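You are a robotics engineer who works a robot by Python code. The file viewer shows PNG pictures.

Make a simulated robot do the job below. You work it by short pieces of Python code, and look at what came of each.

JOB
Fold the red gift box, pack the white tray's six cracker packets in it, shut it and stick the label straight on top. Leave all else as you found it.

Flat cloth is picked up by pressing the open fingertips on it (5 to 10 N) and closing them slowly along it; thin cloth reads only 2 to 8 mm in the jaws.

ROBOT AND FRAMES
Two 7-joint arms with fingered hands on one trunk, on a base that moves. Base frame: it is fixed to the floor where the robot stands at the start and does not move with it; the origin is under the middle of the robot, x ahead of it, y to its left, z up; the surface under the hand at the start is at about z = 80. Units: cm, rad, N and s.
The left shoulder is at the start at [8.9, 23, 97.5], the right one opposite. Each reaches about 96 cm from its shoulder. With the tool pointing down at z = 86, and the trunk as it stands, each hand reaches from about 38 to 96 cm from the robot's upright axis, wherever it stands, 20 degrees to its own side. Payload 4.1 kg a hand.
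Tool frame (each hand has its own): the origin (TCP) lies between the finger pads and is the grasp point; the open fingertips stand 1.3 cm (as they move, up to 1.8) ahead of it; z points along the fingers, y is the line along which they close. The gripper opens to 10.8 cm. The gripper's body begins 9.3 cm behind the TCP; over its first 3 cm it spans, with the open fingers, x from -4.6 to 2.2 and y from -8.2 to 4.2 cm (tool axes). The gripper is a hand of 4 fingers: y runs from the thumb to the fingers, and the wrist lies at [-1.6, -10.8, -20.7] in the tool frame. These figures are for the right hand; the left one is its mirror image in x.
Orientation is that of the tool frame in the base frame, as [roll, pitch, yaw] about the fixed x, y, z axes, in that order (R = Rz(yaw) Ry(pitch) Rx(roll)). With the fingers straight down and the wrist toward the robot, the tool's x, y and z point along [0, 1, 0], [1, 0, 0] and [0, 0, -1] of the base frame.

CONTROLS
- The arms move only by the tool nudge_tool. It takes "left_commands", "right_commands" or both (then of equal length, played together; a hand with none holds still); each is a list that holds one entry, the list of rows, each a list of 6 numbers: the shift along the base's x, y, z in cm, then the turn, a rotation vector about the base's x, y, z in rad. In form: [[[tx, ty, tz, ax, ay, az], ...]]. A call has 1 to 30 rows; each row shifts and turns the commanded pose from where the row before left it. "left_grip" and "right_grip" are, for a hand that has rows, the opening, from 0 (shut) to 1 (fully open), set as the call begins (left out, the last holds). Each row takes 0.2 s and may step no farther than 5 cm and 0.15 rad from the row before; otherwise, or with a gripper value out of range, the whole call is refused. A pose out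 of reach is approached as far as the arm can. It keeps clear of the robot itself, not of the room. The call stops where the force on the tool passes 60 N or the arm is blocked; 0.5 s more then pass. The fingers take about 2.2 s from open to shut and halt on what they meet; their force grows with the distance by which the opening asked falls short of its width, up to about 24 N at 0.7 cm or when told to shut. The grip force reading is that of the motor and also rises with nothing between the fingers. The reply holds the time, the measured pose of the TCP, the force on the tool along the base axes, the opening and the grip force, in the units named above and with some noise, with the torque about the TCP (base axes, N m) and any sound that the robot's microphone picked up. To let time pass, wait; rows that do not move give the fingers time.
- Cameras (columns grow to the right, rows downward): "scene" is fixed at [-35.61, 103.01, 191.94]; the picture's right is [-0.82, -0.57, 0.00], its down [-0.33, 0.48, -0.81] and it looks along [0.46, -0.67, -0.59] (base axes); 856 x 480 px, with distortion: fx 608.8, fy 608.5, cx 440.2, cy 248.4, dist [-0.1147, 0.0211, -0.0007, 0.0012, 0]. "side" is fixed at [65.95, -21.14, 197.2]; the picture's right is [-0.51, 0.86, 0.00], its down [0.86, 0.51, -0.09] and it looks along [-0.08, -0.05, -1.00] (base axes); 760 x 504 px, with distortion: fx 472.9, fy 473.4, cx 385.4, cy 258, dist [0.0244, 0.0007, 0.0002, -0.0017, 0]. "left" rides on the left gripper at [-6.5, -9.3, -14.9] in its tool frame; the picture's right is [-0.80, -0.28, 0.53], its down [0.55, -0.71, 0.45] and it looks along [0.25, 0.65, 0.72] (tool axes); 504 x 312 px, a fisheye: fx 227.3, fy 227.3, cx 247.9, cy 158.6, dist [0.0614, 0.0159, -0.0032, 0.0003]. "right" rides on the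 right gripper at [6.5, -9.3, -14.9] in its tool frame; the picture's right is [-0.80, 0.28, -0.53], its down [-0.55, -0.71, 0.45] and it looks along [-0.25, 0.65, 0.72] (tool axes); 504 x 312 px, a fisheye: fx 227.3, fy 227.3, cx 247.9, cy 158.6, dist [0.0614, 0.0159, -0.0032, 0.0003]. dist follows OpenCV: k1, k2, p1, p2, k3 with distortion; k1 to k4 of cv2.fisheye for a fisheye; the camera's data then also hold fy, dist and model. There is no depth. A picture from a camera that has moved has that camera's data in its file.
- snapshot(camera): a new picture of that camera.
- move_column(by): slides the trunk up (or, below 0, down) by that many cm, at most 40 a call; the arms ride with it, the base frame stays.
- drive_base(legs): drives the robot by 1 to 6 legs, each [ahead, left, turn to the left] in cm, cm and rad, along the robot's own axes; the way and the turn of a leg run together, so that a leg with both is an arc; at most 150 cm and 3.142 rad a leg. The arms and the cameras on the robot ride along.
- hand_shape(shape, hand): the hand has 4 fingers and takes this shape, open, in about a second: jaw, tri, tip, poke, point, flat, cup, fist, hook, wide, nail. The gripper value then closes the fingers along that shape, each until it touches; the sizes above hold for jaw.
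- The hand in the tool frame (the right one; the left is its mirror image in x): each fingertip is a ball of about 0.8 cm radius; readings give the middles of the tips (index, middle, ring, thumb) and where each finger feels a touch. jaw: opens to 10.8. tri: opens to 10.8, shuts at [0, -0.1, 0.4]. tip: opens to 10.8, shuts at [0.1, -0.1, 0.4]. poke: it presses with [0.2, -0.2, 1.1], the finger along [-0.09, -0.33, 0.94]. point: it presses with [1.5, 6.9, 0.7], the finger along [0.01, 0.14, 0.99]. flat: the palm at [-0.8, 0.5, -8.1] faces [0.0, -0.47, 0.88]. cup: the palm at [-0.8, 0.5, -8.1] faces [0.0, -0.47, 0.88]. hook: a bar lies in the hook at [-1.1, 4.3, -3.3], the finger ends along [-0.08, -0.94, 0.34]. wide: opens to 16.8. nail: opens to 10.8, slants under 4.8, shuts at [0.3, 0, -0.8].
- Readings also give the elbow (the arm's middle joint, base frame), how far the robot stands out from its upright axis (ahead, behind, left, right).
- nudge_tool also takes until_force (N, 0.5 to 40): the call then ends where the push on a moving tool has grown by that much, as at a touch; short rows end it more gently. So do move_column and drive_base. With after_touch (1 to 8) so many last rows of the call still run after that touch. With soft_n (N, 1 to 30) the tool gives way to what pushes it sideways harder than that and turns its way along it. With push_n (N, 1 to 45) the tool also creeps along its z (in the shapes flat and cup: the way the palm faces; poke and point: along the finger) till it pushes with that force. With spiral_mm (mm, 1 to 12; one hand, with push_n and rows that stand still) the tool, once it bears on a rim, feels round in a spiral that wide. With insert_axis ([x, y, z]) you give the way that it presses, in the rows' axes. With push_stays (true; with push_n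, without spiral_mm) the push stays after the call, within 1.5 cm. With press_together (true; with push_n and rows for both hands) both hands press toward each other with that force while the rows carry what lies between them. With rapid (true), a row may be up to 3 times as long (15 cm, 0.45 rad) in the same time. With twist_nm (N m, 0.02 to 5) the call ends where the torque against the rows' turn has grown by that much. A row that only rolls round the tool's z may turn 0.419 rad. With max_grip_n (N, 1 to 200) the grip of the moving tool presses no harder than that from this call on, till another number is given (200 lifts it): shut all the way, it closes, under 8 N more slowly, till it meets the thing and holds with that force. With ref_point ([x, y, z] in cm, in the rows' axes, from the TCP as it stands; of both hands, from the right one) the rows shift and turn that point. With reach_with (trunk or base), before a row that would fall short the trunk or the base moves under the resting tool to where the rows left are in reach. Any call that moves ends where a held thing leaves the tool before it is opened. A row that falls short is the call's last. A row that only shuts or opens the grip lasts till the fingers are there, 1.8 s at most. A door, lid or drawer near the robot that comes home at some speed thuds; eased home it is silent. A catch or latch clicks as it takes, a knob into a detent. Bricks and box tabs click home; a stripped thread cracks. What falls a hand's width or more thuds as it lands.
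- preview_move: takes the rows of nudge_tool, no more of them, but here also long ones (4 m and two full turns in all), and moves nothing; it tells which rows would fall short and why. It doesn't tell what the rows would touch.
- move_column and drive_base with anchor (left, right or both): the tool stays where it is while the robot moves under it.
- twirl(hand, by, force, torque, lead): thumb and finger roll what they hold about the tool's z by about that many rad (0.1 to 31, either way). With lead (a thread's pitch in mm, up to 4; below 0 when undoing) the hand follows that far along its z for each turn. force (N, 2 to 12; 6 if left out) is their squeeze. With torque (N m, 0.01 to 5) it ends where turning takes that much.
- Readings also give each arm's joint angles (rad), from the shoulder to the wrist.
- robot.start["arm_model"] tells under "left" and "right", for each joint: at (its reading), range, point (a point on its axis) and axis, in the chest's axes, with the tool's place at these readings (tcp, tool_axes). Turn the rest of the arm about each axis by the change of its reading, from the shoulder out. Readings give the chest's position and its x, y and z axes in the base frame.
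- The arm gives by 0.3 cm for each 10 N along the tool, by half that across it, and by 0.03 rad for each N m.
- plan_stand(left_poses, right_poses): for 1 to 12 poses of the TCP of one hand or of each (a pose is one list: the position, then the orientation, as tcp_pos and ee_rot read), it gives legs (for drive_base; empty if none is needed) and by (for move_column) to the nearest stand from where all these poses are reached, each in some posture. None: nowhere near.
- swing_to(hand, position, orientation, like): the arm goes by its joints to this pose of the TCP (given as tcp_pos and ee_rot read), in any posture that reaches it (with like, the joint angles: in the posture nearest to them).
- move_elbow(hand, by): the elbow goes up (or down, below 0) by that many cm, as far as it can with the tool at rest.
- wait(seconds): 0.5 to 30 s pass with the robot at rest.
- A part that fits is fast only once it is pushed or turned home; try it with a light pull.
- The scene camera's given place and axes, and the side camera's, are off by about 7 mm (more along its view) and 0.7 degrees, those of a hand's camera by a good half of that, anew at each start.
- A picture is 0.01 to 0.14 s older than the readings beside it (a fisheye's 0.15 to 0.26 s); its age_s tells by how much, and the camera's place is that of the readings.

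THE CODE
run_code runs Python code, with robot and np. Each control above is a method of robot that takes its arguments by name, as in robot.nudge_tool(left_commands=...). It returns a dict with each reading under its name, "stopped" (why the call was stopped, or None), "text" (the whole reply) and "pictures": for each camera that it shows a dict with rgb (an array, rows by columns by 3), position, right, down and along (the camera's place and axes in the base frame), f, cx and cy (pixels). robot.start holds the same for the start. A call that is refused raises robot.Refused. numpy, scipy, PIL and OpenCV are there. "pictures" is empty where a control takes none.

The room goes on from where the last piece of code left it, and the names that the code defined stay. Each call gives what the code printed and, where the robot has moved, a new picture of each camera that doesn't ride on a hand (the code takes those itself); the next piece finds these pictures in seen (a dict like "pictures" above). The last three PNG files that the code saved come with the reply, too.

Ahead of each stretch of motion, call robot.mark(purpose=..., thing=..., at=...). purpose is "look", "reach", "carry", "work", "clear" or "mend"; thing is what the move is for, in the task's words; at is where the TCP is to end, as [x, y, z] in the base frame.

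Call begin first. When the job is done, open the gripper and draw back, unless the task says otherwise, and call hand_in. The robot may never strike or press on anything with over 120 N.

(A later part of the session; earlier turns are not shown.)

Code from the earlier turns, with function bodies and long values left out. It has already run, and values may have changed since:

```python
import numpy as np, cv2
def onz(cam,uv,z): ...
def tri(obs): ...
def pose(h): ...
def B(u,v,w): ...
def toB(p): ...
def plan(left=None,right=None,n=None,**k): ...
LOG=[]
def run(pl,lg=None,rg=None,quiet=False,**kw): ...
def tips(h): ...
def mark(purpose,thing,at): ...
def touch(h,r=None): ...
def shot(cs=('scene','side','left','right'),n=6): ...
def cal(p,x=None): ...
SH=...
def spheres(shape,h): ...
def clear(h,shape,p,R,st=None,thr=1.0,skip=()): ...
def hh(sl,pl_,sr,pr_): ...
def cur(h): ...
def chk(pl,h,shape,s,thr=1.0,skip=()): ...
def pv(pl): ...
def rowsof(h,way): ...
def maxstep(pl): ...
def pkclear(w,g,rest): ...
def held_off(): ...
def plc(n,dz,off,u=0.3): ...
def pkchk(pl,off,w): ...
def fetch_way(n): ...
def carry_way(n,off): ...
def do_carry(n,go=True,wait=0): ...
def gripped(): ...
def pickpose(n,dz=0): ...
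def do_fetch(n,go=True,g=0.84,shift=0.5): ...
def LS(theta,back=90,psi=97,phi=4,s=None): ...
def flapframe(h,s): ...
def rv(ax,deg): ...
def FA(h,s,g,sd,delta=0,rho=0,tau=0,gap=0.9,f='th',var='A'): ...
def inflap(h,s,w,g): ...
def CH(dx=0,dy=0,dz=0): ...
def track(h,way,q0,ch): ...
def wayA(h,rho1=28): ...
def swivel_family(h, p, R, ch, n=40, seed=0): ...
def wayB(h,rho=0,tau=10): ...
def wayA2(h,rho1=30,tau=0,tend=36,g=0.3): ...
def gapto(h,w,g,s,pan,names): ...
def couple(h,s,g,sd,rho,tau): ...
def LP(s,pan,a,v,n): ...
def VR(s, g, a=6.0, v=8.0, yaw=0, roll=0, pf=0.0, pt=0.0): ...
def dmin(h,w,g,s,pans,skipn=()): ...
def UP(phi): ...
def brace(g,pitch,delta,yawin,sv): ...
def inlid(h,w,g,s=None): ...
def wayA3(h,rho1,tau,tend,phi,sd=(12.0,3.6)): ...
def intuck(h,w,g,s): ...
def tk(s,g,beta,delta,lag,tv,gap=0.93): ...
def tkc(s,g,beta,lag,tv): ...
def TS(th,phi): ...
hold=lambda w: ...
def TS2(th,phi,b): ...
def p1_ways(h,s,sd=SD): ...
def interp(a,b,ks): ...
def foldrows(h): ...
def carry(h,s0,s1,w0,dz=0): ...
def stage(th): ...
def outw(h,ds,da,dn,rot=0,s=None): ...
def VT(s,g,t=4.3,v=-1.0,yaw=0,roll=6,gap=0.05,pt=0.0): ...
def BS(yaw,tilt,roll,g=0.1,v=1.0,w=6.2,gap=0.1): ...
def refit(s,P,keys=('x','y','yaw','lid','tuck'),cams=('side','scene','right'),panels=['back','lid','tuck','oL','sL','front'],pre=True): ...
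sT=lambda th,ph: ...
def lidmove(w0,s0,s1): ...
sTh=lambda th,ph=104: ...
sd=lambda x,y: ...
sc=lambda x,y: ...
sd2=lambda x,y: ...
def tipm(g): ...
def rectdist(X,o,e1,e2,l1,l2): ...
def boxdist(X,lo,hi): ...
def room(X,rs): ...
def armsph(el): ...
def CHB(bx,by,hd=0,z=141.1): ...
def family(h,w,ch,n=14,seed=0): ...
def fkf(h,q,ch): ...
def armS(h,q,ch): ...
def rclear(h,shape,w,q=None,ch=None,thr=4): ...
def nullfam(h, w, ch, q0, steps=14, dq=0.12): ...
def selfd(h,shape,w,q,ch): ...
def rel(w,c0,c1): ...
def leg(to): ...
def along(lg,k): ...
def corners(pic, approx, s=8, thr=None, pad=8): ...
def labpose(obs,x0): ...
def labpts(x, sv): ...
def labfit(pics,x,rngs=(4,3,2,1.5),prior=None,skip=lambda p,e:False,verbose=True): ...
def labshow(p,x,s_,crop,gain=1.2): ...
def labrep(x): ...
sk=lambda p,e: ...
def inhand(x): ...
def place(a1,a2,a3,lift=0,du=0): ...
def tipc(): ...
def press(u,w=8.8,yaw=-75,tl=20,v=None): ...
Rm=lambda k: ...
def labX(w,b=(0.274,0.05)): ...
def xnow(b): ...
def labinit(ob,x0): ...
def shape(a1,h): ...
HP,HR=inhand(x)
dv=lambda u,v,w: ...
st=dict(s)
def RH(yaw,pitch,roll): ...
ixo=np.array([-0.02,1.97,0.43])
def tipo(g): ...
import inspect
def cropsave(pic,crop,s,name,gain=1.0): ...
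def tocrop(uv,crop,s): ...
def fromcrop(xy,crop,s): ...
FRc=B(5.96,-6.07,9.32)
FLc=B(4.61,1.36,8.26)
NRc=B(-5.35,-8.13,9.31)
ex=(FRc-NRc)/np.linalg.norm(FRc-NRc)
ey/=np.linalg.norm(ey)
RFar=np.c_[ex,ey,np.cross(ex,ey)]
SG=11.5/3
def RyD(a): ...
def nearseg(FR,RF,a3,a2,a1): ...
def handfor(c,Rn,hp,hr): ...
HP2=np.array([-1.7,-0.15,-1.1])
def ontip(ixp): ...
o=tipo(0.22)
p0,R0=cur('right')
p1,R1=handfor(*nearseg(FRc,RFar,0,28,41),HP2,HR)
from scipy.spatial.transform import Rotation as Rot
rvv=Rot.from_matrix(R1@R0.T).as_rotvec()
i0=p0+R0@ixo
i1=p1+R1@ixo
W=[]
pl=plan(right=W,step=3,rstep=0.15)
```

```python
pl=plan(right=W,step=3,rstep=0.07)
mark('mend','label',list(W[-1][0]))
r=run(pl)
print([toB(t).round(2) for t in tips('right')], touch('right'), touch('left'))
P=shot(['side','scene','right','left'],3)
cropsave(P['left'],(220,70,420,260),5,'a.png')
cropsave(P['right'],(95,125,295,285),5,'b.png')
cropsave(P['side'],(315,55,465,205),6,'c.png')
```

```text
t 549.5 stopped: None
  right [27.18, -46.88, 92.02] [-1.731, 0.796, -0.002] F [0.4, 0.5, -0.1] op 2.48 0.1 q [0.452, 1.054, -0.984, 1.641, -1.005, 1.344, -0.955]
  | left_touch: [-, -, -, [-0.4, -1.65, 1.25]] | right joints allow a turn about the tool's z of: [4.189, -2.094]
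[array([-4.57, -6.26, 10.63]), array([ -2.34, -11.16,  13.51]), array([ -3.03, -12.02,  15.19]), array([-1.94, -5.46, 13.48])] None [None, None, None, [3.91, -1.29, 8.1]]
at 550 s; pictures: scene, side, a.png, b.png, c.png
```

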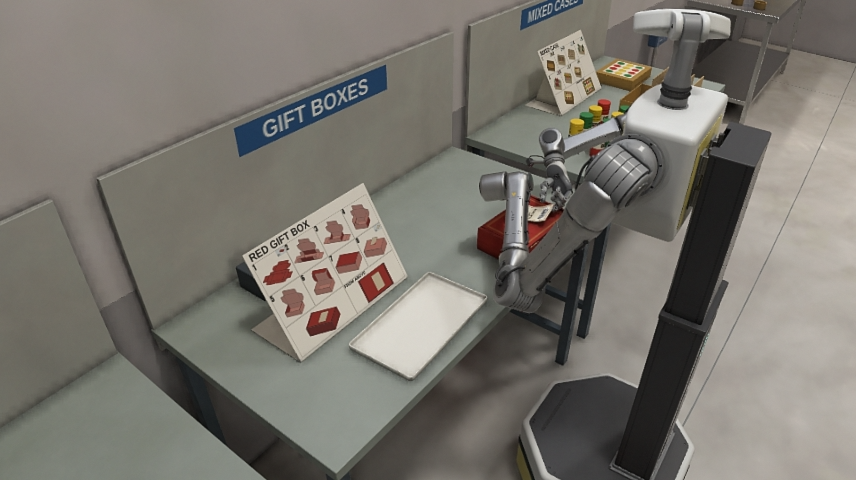

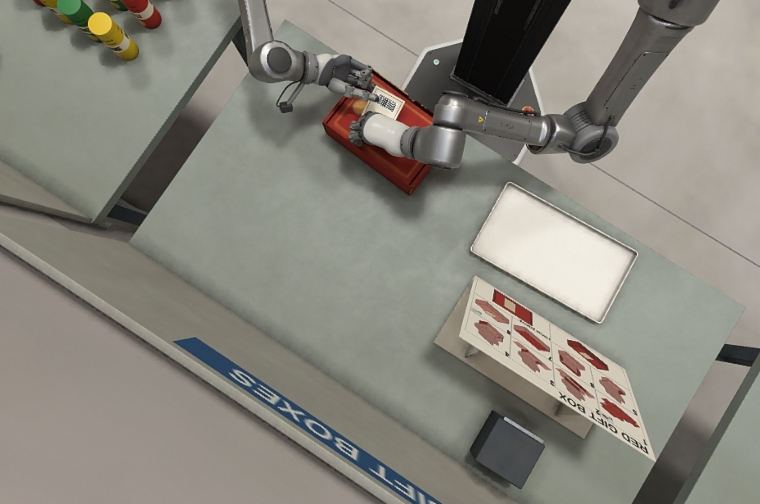

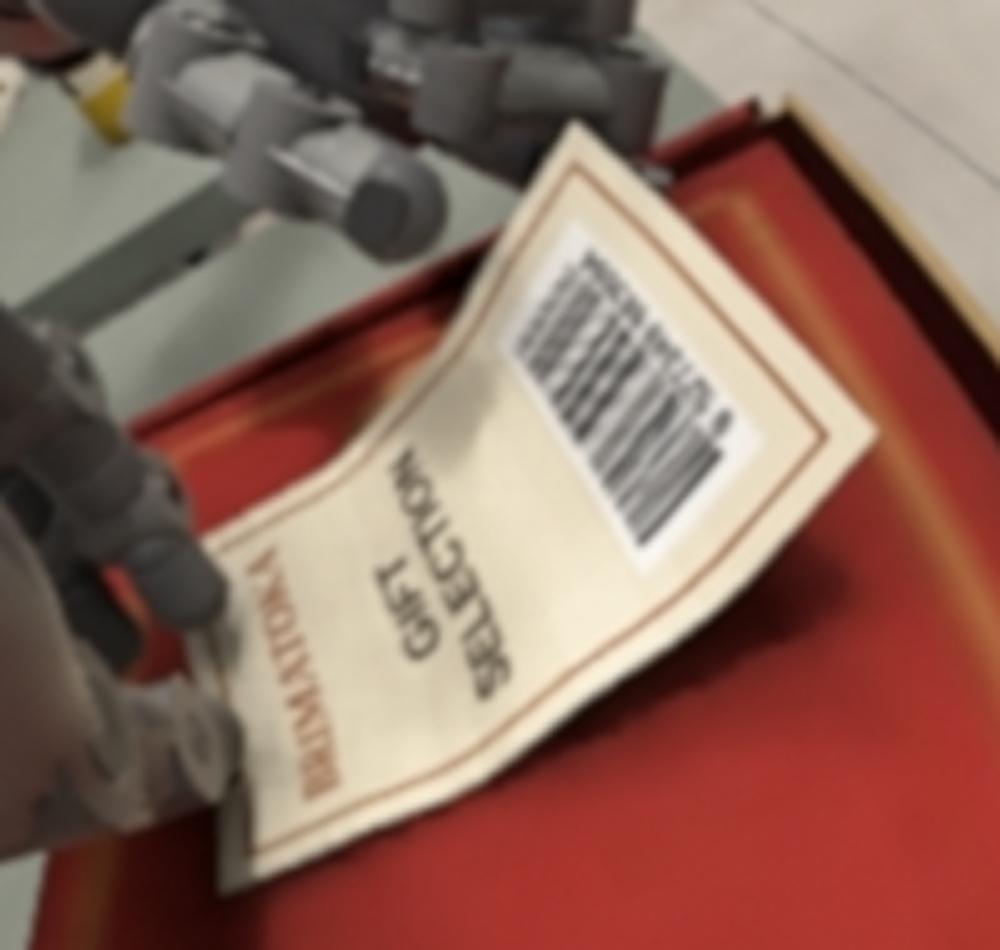

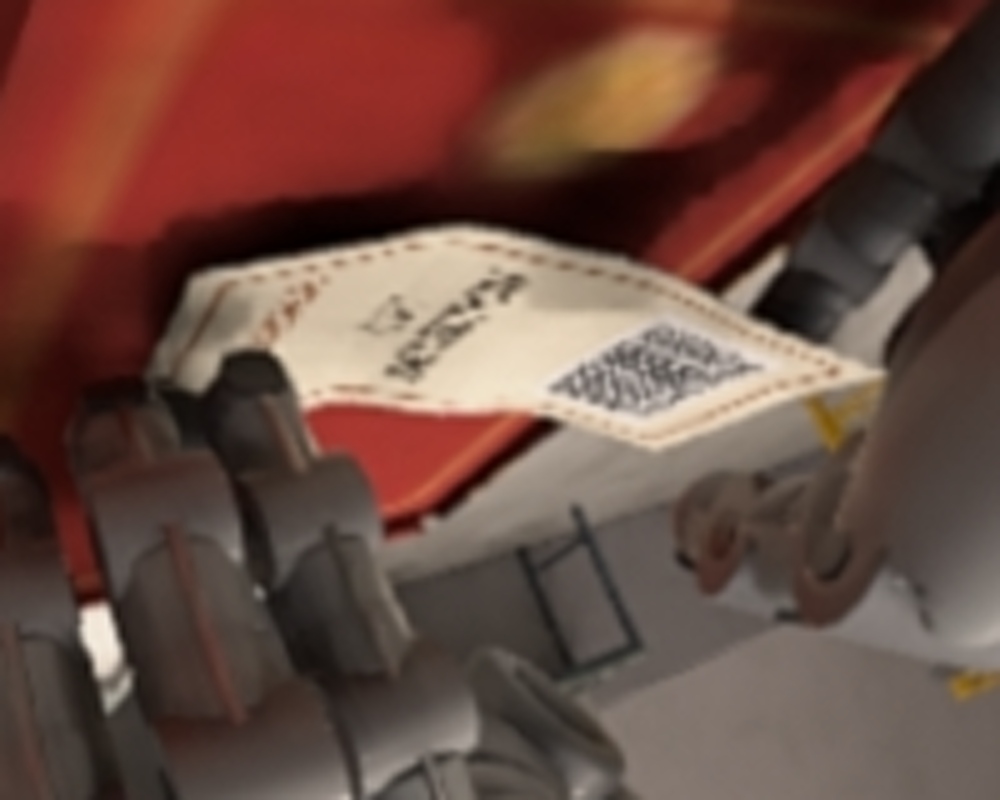

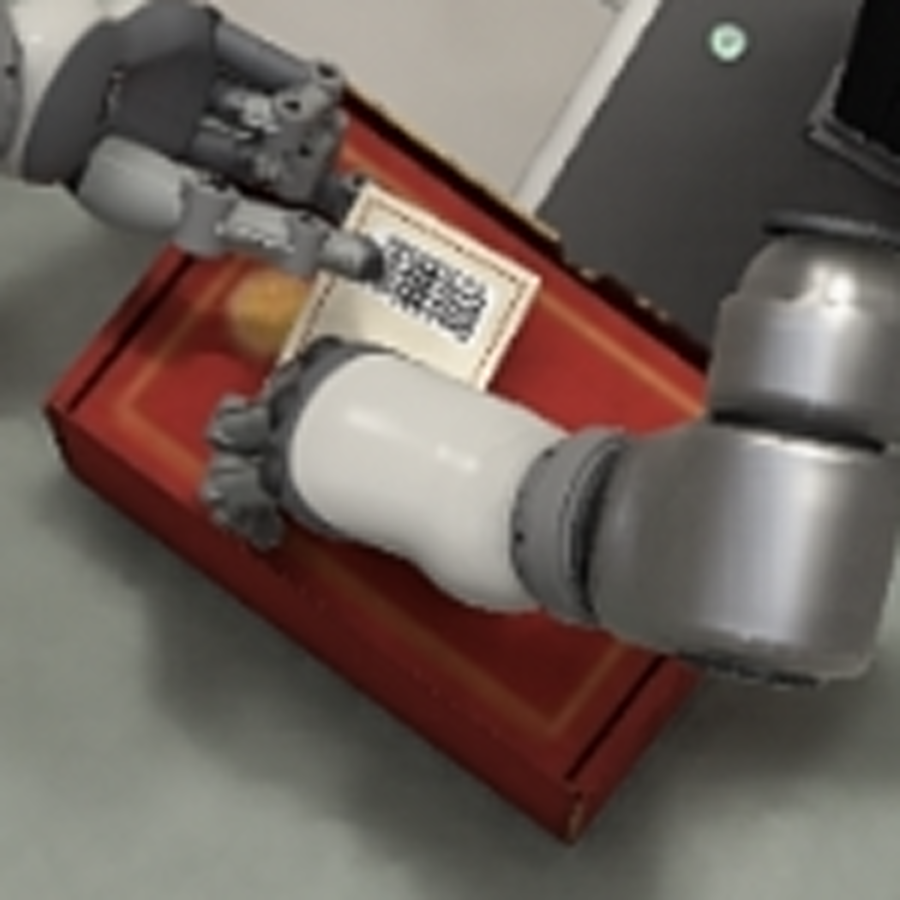

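```python
p0,R0=cur('right')
mark('mend','label',list(p0))
r=run({'right':[[0,0,0,0,0,0]]*3} if False else plan(right=[(p0,R0)]),rg=0.0) if False else None
print(type(pl['right']), len(pl['right']), type(pl['right'][0]), np.shape(pl['right'][0]) if not isinstance(pl['right'][0],tuple) else [np.shape(a) for a in pl['right'][0]], type(pl['right'][1]))
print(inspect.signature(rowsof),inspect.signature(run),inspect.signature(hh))
```

```text
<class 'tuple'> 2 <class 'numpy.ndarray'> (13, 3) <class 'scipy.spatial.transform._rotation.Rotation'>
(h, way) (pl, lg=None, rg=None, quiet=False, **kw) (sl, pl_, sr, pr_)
at 550 s; pictures: none, as the robot has not moved
```

```python
p0,R0=cur('right')
def still(h,n):
    p,R=cur(h); return {h:(np.array([p]*n),Rot.from_matrix(np.array([R]*n)))}
mark('mend','label',list(p0))
r=run(still('right',3),rg=0.0)
print([toB(t).round(2) for t in tips('right')], touch('right'), touch('left'))
print(r['text'][:900])
P=shot(['side','scene','right','left'],3)
cropsave(P['left'],(220,70,420,260),5,'a.png')
cropsave(P['right'],(95,125,295,285),5,'b.png')
```

```text
t 551.4 stopped: None
  right [27.16, -46.92, 92.04] [-1.73, 0.795, 0.001] F [-0.9, -0.6, 1.1] op 0.0 24.0 q [0.452, 1.056, -0.984, 1.642, -1.005, 1.344, -0.953]
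  | left_mean force: [-0.33, -0.14, 6.23] | left_touch: [-, -, -, [-0.47, -1.66, 1.2]] | right_mean force: [-0.14, 0.01, 0.23] | right_touch: [[0.17, -0.08, 0.43], -, -, [0.1, -0.2, 0.32]] | right joints allow a turn about the tool's z of: [4.189, -2.094]
[array([-3.4 , -5.9 , 11.64]), array([ -2.3 , -11.35,  13.56]), array([ -3.  , -12.3 ,  15.19]), array([-2.74, -5.79, 12.39])] [[-3.15, -5.8, 11.93], None, None, [-3.09, -5.88, 12.07]] [None, None, None, [3.85, -1.32, 8.09]]
time: 551.4
left_tcp_pos: [35.41, -44.0, 89.79]
left_ee_rot: [2.79, -0.001, 0.132]
left_ft_force: [-0.3, -1.5, 4.9]
left_mean force: [-0.33, -0.14, 6.23]
left_wrist_torque: [0.05, 0.01, -0.01]
left_opening: 1.19
left_finger_force: 0.1
left_shape: jaw
left_fingertips: [[-0.86, 1.29, 0.55], [0.97, 1.39, 0.35], [2.82, 1.33, 0.06], [-0.04, -1.39, 0.28]]
left_touch: [-, -, -, [-0.47, -1.66, 1.2]]
left_joint angles: [0.4, 0.213, -0.806, 1.948, 0.829, -1.066, -0.377]
left_elbow: [12.77, -1.93, 96.09]
right_tcp_pos: [27.16, -46.92, 92.04]
right_ee_rot: [-1.73, 0.795, 0.001]
right_ft_force: [-0.9, -0.6, 1.1]
right_mean force: [-0.14, 0.01, 0.23]
right_wrist_torque: [0.01, 0.02, 0.02]
right_opening: 0.0
right_finger_force: 24.0
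right_shape: tip
right_fingertips: [[0.19, 0.31, 0.42], [-0.91, -0.41, -5.31], [-2.64, -0.83, -6.24], [0.12, -0.68, 0.29]]
right_touch: [[0.17, -0.08, 0.43], -, -, [0.1, -0
at 551 s; pictures: scene, side, a.png, b.png
```

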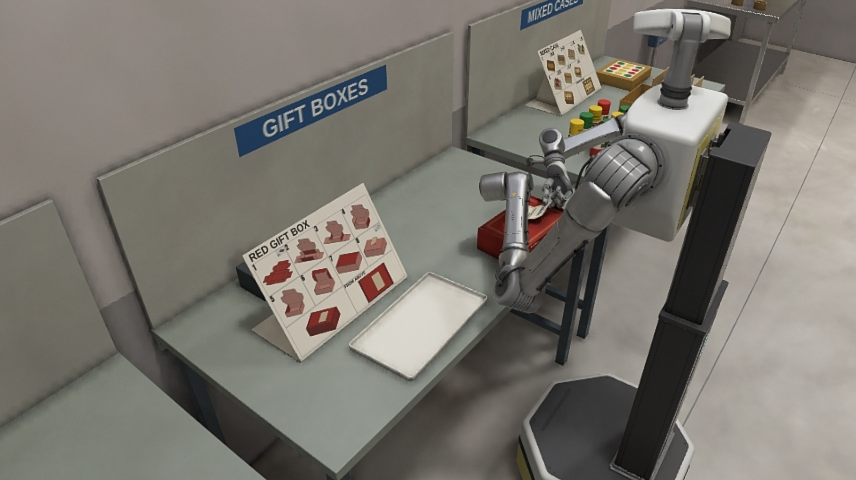

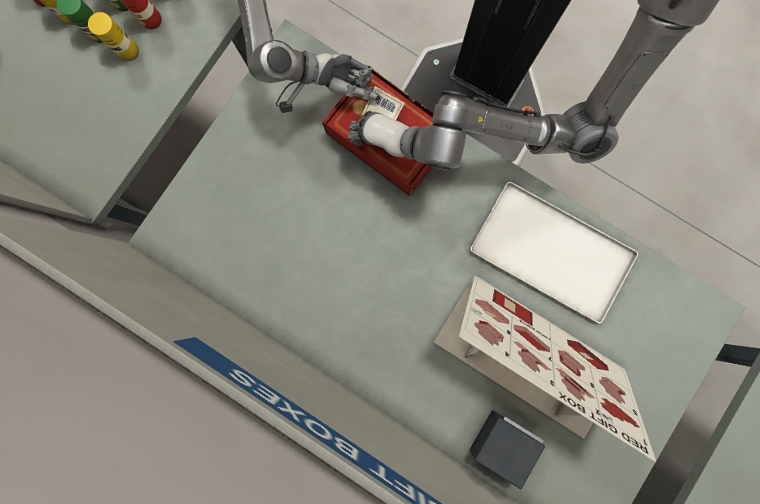

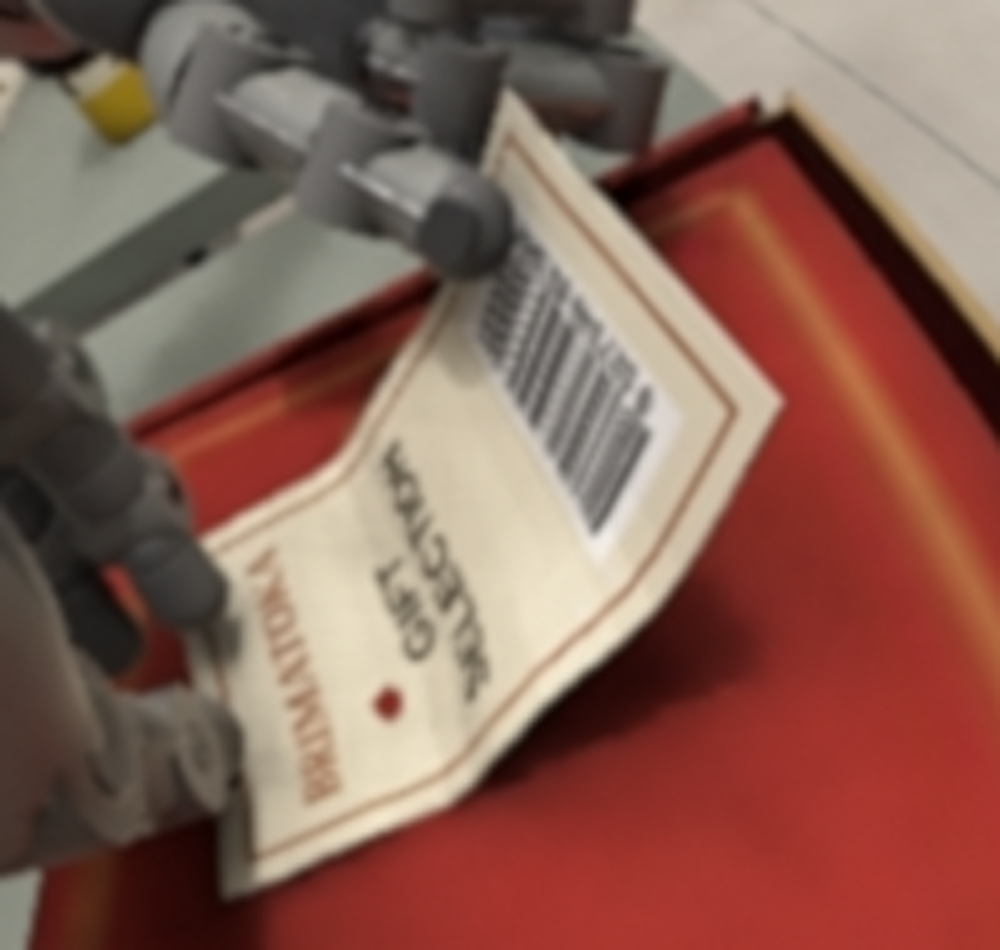

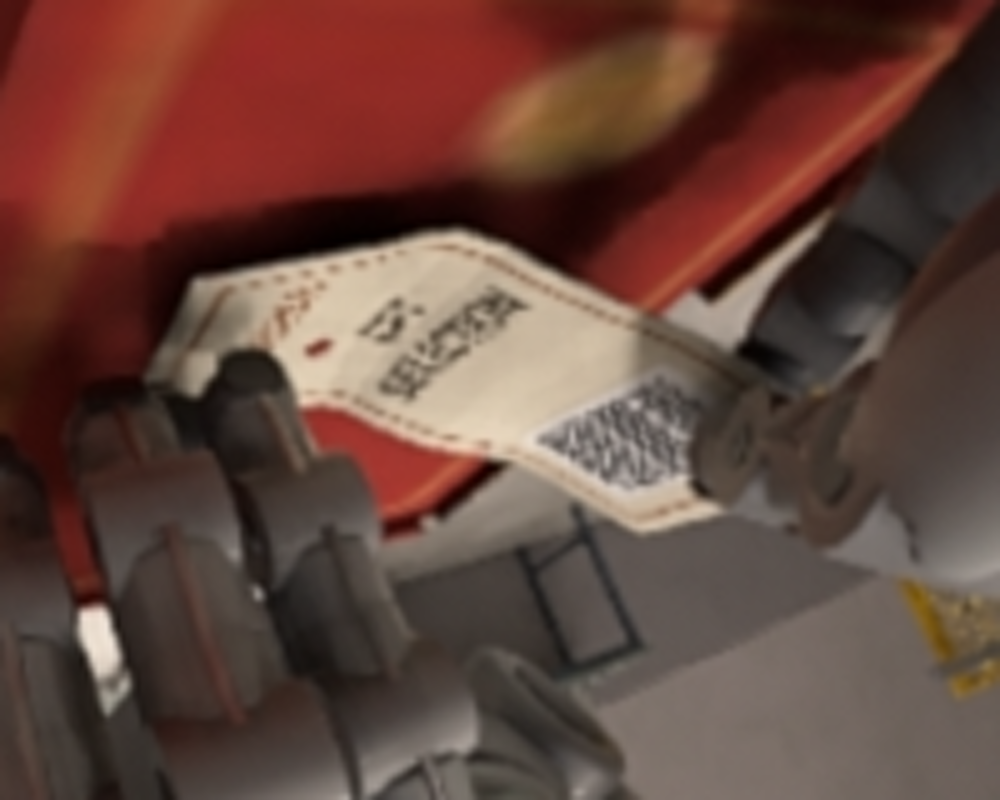

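```python
cl,cr=cal(P['left']),cal(P['right'])
cL=(220,70,420,260); cR=(95,125,295,285)
for nm,a,b in [('spot',(388,703),(320,348)),('near-left',(783,402),(640,532)),('J1 right',(338,458),(460,230))]:
    X=tri([(cl,fromcrop(a,cL,5)),(cr,fromcrop(b,cR,5))]); print(nm,toB(X[0]).round(2),X[1])
for nm,a in [('FL',(222,898)),('J1L',(455,803)),('spot',(388,703))]:
    print(nm,[toB(onz(cl,fromcrop(a,cL,5),z)).round(2) for z in (88.0,88.3)])
print('FR',[toB(onz(cr,fromcrop((195,277),cR,5),z)).round(2) for z in (88.0,88.7,89.3)])
Pp=P
cropsave(P['left'],(245,150,345,260),9,'a.png')
cropsave(P['right'],(110,155,210,225),10,'b.png')
```

```text
spot [ 1.51 -1.5   8.04] [array([ 0.4, -0.4]), array([-0.5,  0.2])]
near-left [-5.41  0.32 12.31] [array([ 0.4, -1.4]), array([-0.7, -0.1])]
J1 right [ 1.95 -6.76  8.89] [array([-0.1,  0.2]), array([ 0.3, -0. ])]
FL [array([[4.44, 1.18, 8.  ]]), array([[4.22, 1.37, 8.3 ]])]
J1L [array([[0.57, 0.66, 8.  ]]), array([[0.44, 0.87, 8.3 ]])]
spot [array([[ 1.57, -1.51,  8.  ]]), array([[ 1.42, -1.25,  8.3 ]])]
FR [array([[ 4.73, -4.22,  8.  ]]), array([[ 5.36, -5.49,  8.7 ]]), array([[ 5.9 , -6.59,  9.3 ]])]
at 551 s; pictures: a.png, b.png
```

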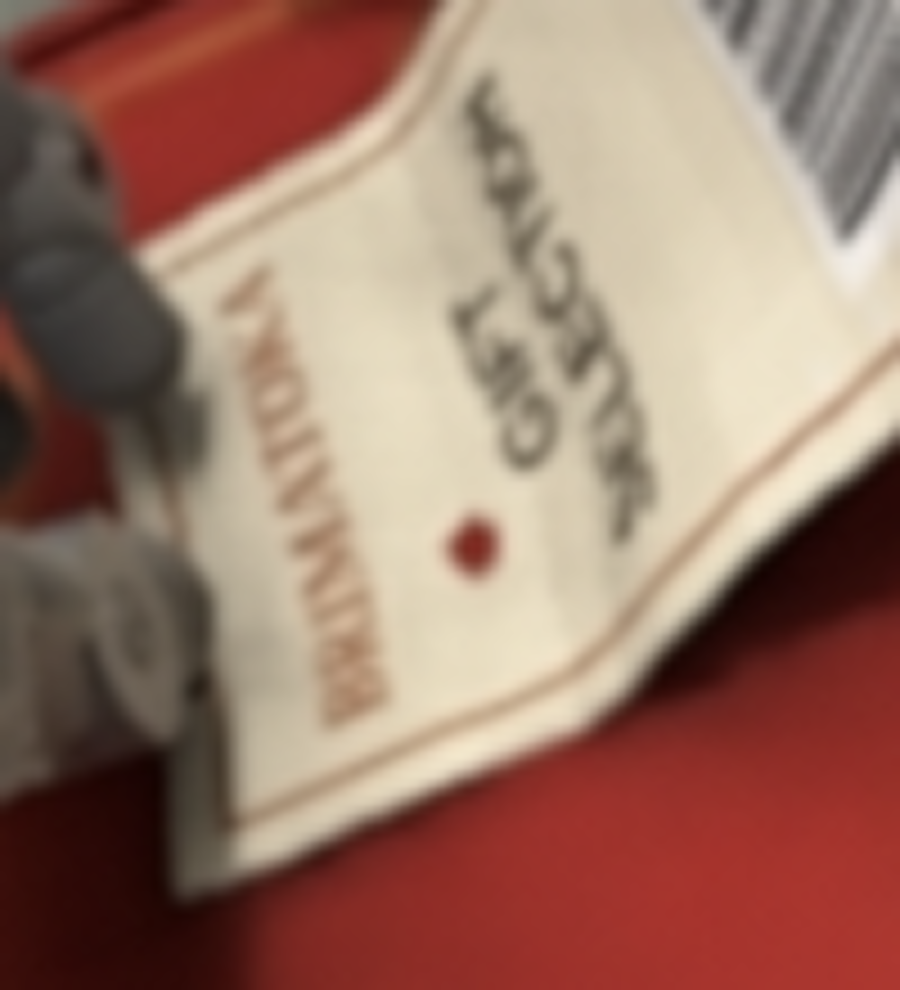

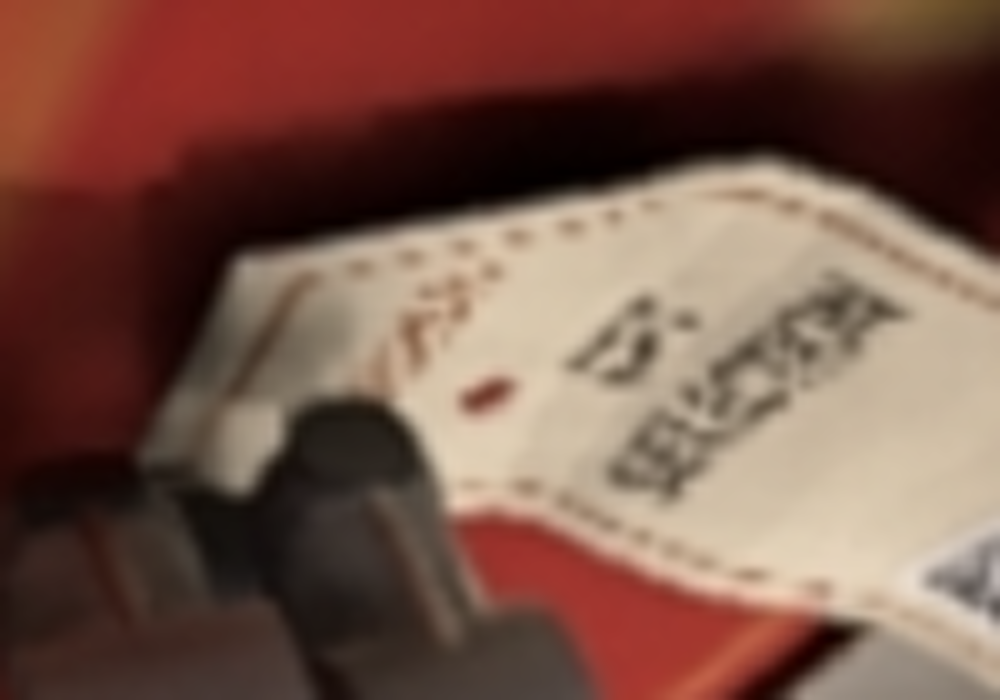

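```python
pL,RL_=cur('left')
print(pL,pose('left')[0])
mark('mend','label',list(pL+[0,0,1.2]))
pl=plan(left=[(pL+np.array([0,0,1.2]),RL_)],step=0.3)
r=run(pl)
print([toB(t).round(2) for t in tips('left')], touch('right'), touch('left'))
P=shot(['side','scene','right','left'],3)
cropsave(P['left'],(220,70,420,260),5,'a.png')
cropsave(P['right'],(95,125,295,285),5,'b.png')
```

```text
[ 35.36186857 -43.93738729  89.61685068] [ 35.41 -44.    89.79]
t 553.3 stopped: None
  left [35.46, -44.01, 90.9] [2.79, -0.001, 0.132] F [-0.7, 0.6, 0.5] op 0.96 0.0 q [0.41, 0.215, -0.803, 1.97, 0.827, -1.086, -0.354]
  | right_touch: [[0.25, -0.15, 0.43], -, -, [0.08, -0.08, 0.27]] | left joints allow a turn about the tool's z of: [5.236, -0.698]
[array([ 4.17, -3.88, 10.83]), array([ 5.95, -3.44, 11.05]), array([ 7.7 , -2.81, 11.3 ]), array([ 4.27, -1.04, 10.04])] [[-3.01, -5.74, 11.9], None, None, [-3.14, -5.92, 11.99]] None
at 553 s; pictures: scene, side, a.png, b.png
```

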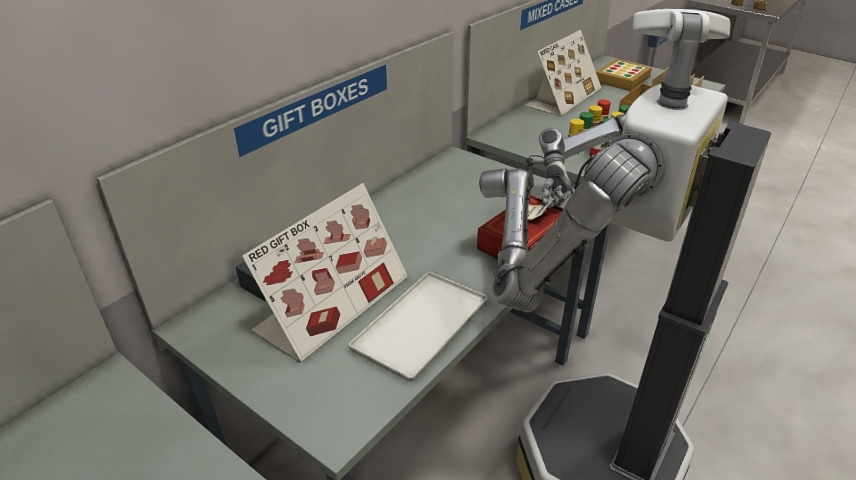

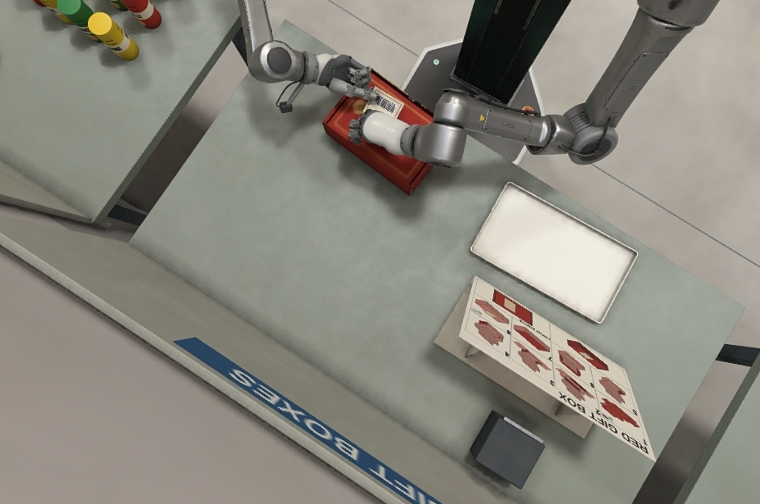

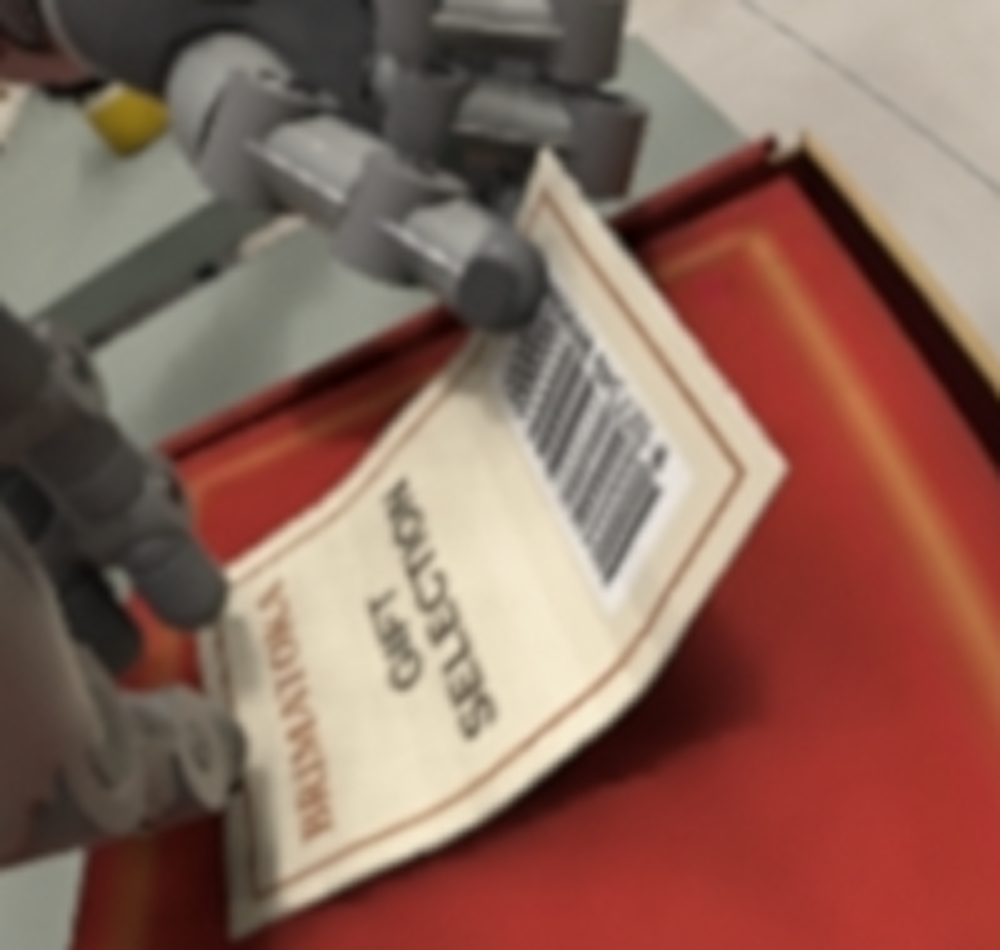

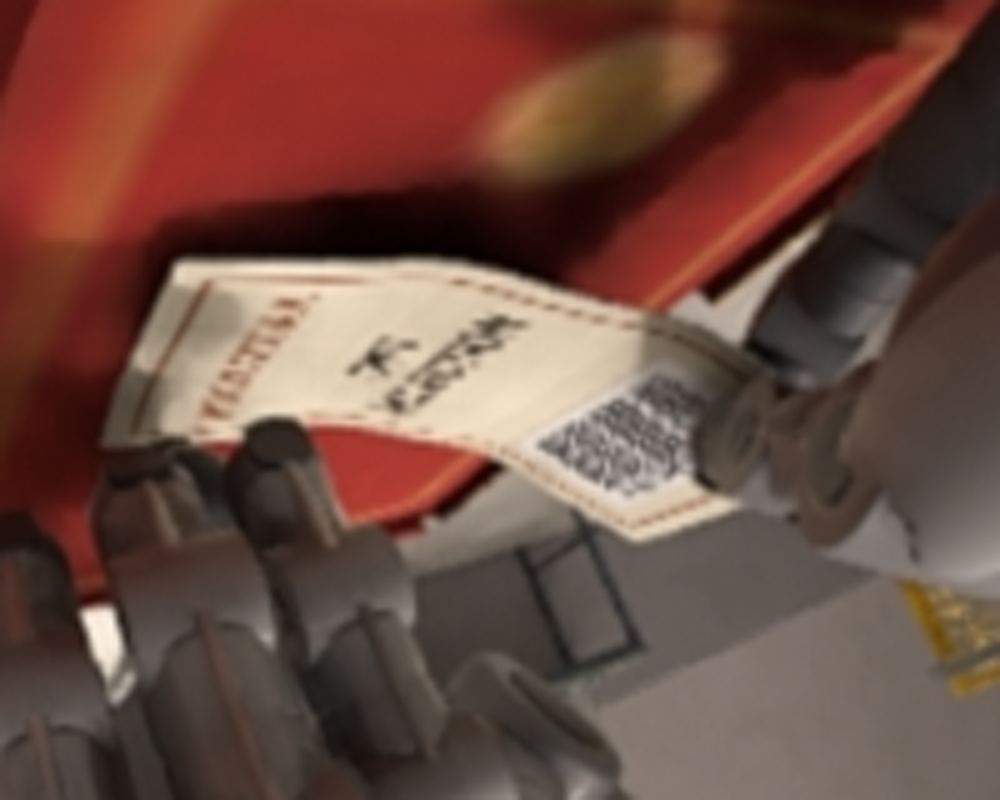

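```python
cl,cr=cal(P['left']),cal(P['right'])
for nm,a,b in [('FL',(232,940),(103,445)),('near-left',(790,464),(635,542))]:
    X=tri([(cl,fromcrop(a,cL,5)),(cr,fromcrop(b,cR,5))]); print(nm,toB(X[0]).round(2),X[1])
print('FL',[toB(onz(cl,fromcrop((232,940),cL,5),z)).round(2) for z in (88.0,88.3)])
print('FL r',[toB(onz(cr,fromcrop((103,445),cR,5),z)).round(2) for z in (88.0,88.3)])
print('FR',[toB(onz(cr,fromcrop((175,260),cR,5),z)).round(2) for z in (88.0,88.7,89.3)])
cropsave(P['left'],(240,150,345,275),8,'a.png')
cropsave(P['right'],(105,155,215,230),9,'b.png')
cropsave(P['side'],(315,55,465,205),6,'c.png')
```

```text
FL [4.75 1.49 8.15] [array([ 1.2, -0.5]), array([-1. ,  0.7])]
near-left [-5.21  0.43 12.47] [array([ 0.3, -0.9]), array([-0.5, -0.1])]
FL [array([[4.97, 1.42, 8.  ]]), array([[4.76, 1.6 , 8.3 ]])]
FL r [array([[4.56, 1.75, 8.  ]]), array([[4.84, 0.97, 8.3 ]])]
FR [array([[ 5.26, -4.73,  8.  ]]), array([[ 5.84, -5.96,  8.7 ]]), array([[ 6.34, -7.01,  9.3 ]])]
at 553 s; pictures: a.png, b.png, c.png
```

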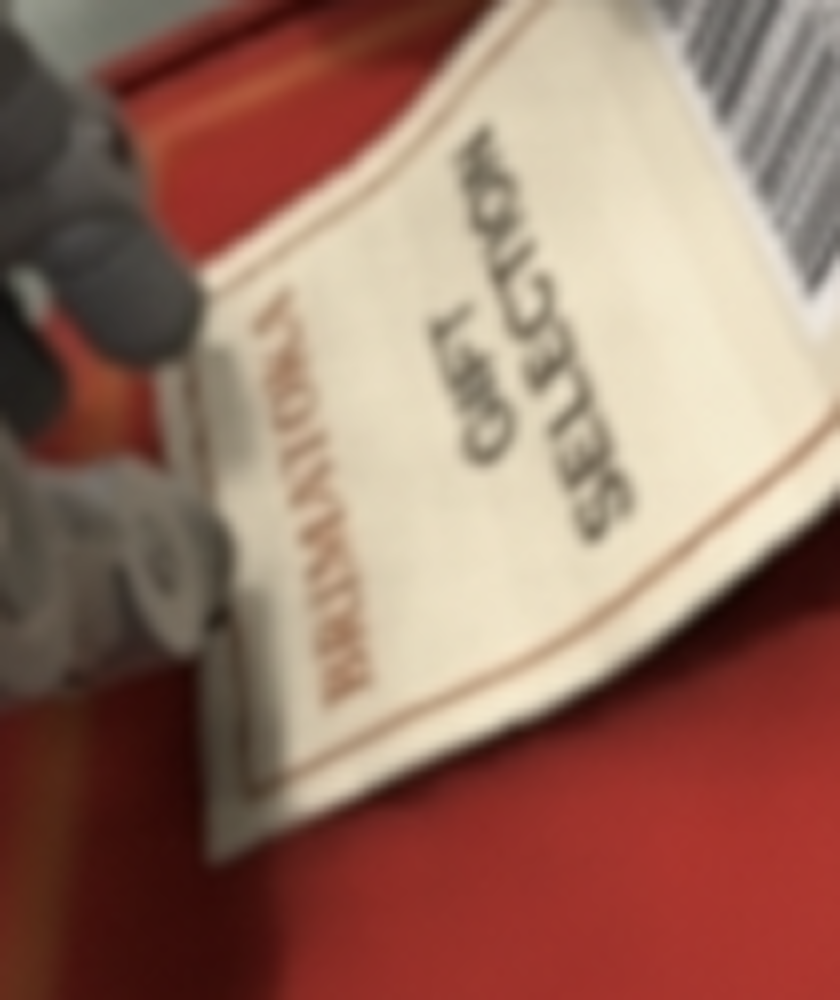

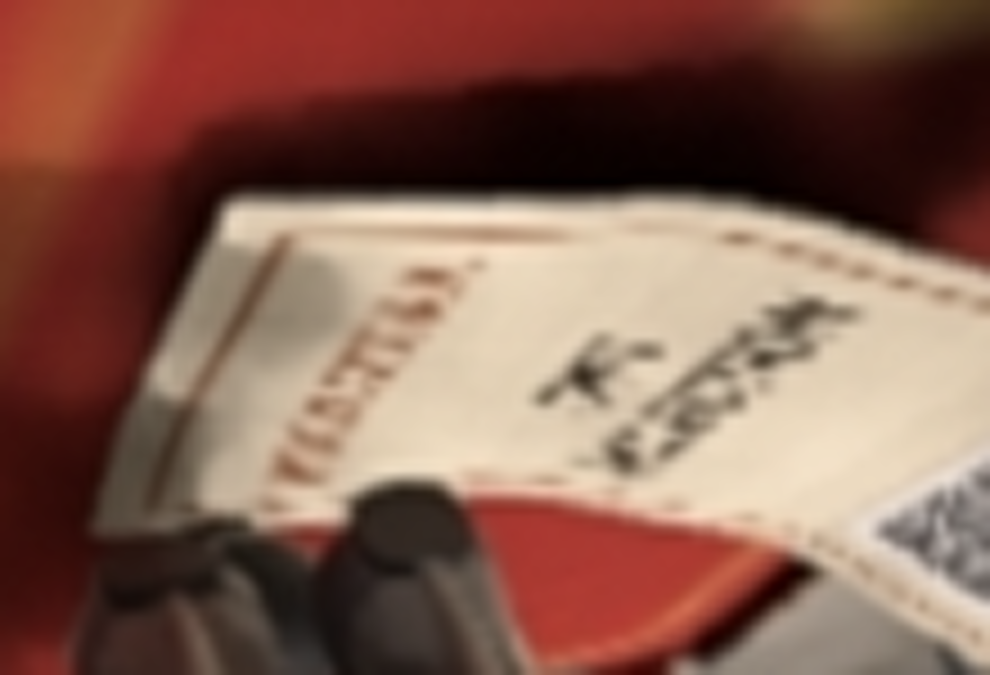

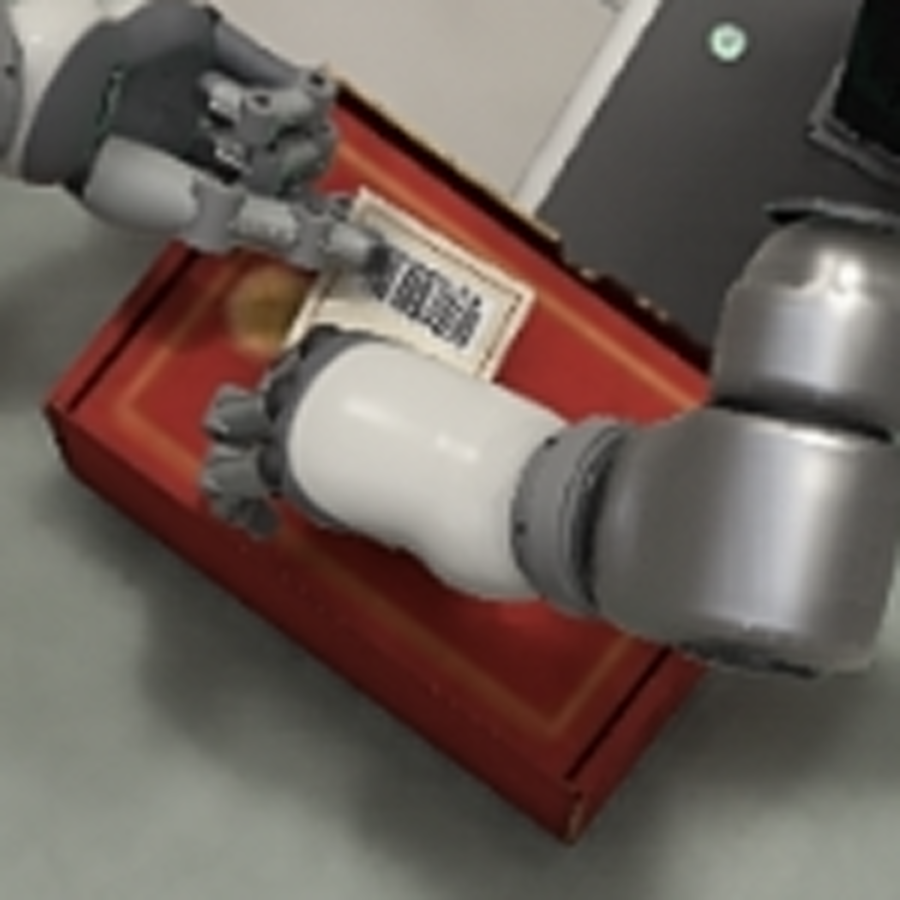

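```python
print(type(LOG),len(LOG),type(LOG[-1]))
for e in LOG[-16:]:
    if isinstance(e,dict):
        print({k:e.get(k) for k in ('time','stopped','left_ft_force','left_mean force','right_tcp_pos','right_ft_force','right_mean force','right_opening','left_touch','right_touch','sound') if k in e})
    else: print(str(e)[:600])
```

```text
<class 'list'> 169 <class 'dict'>
{'time': 514.2, 'stopped': None, 'left_ft_force': [0.0, -1.0, -0.1], 'right_tcp_pos': [73.41, 17.95, 88.05], 'right_ft_force': [0.0, -0.4, -0.3], 'right_opening': 2.2}
{'time': 515.6, 'stopped': None, 'left_ft_force': [-0.2, 0.2, 0.1], 'left_mean force': [0.27, 0.05, -0.06], 'right_tcp_pos': [73.65, 18.06, 87.84], 'right_ft_force': [-1.1, 0.9, 0.0], 'right_mean force': [0.02, 0.31, 0.1], 'right_opening': 0.02, 'right_touch': [[0.25, -0.17, 0.45], None, None, [0.12, -0.32, 0.35]]}
{'time': 517.9, 'stopped': None, 'left_ft_force': [0.5, 0.6, 0.0], 'right_tcp_pos': [74.55, 18.02, 92.27], 'right_ft_force': [0.0, 0.0, 0.0], 'right_opening': 0.02, 'right_touch': [[0.24, -0.1, 0.35], None, None, [0.28, -0.3, 0.26]]}
{'time': 522.2, 'stopped': None, 'left_ft_force': [0.6, 0.3, 0.8], 'right_tcp_pos': [57.43, -23.72, 100.6], 'right_ft_force': [-0.2, -0.2, -0.5], 'right_opening': 0.02, 'right_touch': [[0.09, -0.11, 0.36], None, None, [0.18, -0.24, 0.37]]}
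{'time': 528.7, 'stopped': None, 'left_ft_force': [-0.6, 0.4, -0.2], 'right_tcp_pos': [28.28, -44.44, 95.39], 'right_ft_force': [-0.6, -0.3, 0.9], 'right_opening': 0.02, 'right_touch': [[0.01, -0.17, 0.46], None, None, [0.21, -0.16, 0.3]]}
{'time': 531.5, 'stopped': None, 'left_ft_force': [0.3, 0.8, -0.4], 'right_tcp_pos': [27.63, -44.63, 92.29], 'right_ft_force': [0.2, -0.3, -0.3], 'right_opening': 0.02, 'right_touch': [[0.08, -0.1, 0.42], None, None, [0.21, -0.28, 0.32]]}
{'time': 533.8, 'stopped': None, 'left_ft_force': [-0.3, 0.1, -0.4], 'right_tcp_pos': [27.68, -44.68, 92.31], 'right_ft_force': [0.1, 0.1, 0.2], 'right_opening': 0.02, 'right_touch': [[0.18, -0.1, 0.48], None, None, [0.19, -0.17, 0.29]]}
{'time': 535.4, 'stopped': "stopped in row 6 (left hand): the force on the tool changed by as much as was asked; the commanded pose now lies on the row's line, as far along as the tool got", 'left_ft_force': [1.3, -0.2, 2.3], 'right_tcp_pos': [27.72, -44.62, 92.36], 'right_ft_force': [0.4, 0.6, 0.2], 'right_opening': 0.02, 'left_touch': [None, None, None, [-0.42, -1.59, 1.2]], 'right_touch': [[0.24, -0.13, 0.38], None, None, [0.13, -0.18, 0.32]]}
{'time': 537.7, 'stopped': None, 'left_ft_force': [-0.1, -1.7, 6.4], 'right_tcp_pos': [25.83, -53.94, 96.41], 'right_ft_force': [-0.6, -0.3, 0.8], 'right_opening': 1.93, 'left_touch': [None, None, None, [-0.43, -1.66, 1.34]]}
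{'time': 540.3, 'stopped': None, 'left_ft_force': [0.1, -1.0, 6.3], 'right_tcp_pos': [26.81, -49.64, 90.89], 'right_ft_force': [1.4, -0.3, -1.3], 'right_opening': 2.39, 'left_touch': [None, None, None, [-0.26, -1.75, 1.29]]}
{'time': 542.6, 'stopped': None, 'left_ft_force': [-0.5, -0.8, 6.7], 'right_tcp_pos': [26.52, -47.95, 90.96], 'right_ft_force': [-0.2, -0.8, -0.1], 'right_opening': 2.39, 'left_touch': [None, None, None, [-0.29, -1.67, 1.23]]}
{'time': 544.3, 'stopped': None, 'left_ft_force': [0.8, -0.9, 7.2], 'right_tcp_pos': [25.92, -49.17, 90.54], 'right_ft_force': [-0.2, 0.5, 0.0], 'right_opening': 2.39, 'left_touch': [None, None, None, [-0.29, -1.66, 1.31]]}
{'time': 546.7, 'stopped': None, 'left_ft_force': [-0.5, -0.7, 6.6], 'right_tcp_pos': [26.21, -47.0, 90.43], 'right_ft_force': [-0.4, -0.3, 0.4], 'right_opening': 2.49, 'left_touch': [None, None, None, [-0.33, -1.67, 1.34]]}
{'time': 549.5, 'stopped': None, 'left_ft_force': [-0.2, 0.1, 6.9], 'right_tcp_pos': [27.18, -46.88, 92.02], 'right_ft_force': [0.4, 0.5, -0.1], 'right_opening': 2.48, 'left_touch': [None, None, None, [-0.4, -1.65, 1.25]]}
{'time': 551.4, 'stopped': None, 'left_ft_force': [-0.3, -1.5, 4.9], 'left_mean force': [-0.33, -0.14, 6.23], 'right_tcp_pos': [27.16, -46.92, 92.04], 'right_ft_force': [-0.9, -0.6, 1.1], 'right_mean force': [-0.14, 0.01, 0.23], 'right_opening': 0.0, 'left_touch': [None, None, None, [-0.47, -1.66, 1.2]], 'right_touch': [[0.17, -0.08, 0.43], None, None, [0.1, -0.2, 0.32]]}
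{'time': 553.3, 'stopped': None, 'left_ft_force': [-0.7, 0.6, 0.5], 'right_tcp_pos': [27.2, -46.89, 92.02], 'right_ft_force': [-0.1, 0.1, 0.3], 'right_opening': 0.0, 'right_touch': [[0.25, -0.15, 0.43], None, None, [0.08, -0.08, 0.27]]}
at 553 s; pictures: none, as the robot has not moved
```

```python
cs=cal(P['side']); cS=(315,55,465,205)
NR=tri([(cl,fromcrop((547,145),cL,5)),(cs,fromcrop((360,188),cS,6))]); print('NR',toB(NR[0]).round(2),NR[1])
NL=tri([(cl,fromcrop((790,464),cL,5)),(cr,fromcrop((635,542),cR,5)),(cs,fromcrop((537,285),cS,6))]); print('NL',toB(NL[0]).round(2),NL[1], np.linalg.norm(NL[0]-NR[0]))
p0,R0=pose('right')
print('in hand',R0.T@(NR[0]-p0),R0.T@(NL[0]-p0))
print(st)
print(toB(p0), [toB(p0+R0[:,i])-toB(p0) for i in range(3)])
for a in [(52,4.5),(45,4.5),(48,4.6)]:
    s_=shape(*a); print(a,s_)
```

```text
NR [-4.16 -6.86 13.56] [array([ 0.8, -1.1]), array([-0.2,  0.5])]
NL [-5.41  0.48 12.55] [array([ 3.5, -2.7]), array([0.8, 0.4]), array([-0.5,  1.4])] 7.520889072511316
in hand [-1.83218032 -0.2399846  -0.56790239] [-1.32509748 -0.51237618  6.930927  ]
{'x': np.float64(31.144256745742975), 'y': np.float64(-41.132592088178875), 'z': 80.09, 'yaw': np.float64(-7.295530830004261), 'rx': 0, 'ry': 0, 'front': np.float64(85.99129293138019), 'back': np.float64(88.19011269590949), 'lid': 93.0, 'tuck': 88, 'eBL': 90, 'eFL': 90, 'dL': 86, 'oL': 90, 'sL': 90.0, 'iL': 90.0, 'eBR': 90, 'eFR': 88, 'dR': 86, 'oR': 90, 'sR': 90.0, 'iR': 90.0}
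[-3.18120809 -6.21166823 12.02      ] [array([ 0.69452623,  0.0896218 , -0.7138636 ]), array([-0.67875123, -0.24743263, -0.69142885]), array([-0.23860025,  0.96475128, -0.11101754])]
(52, 4.5) (52, np.float64(27.42005053372946), np.float64(10.387012640919922), 0)
(45, 4.5) (45, np.float64(27.190722780003888), np.float64(13.803101472172816), 0)
(48, 4.6) (48, np.float64(27.889334452374822), np.float64(13.266522462965318), 0)
at 553 s; pictures: none, as the robot has not moved
```

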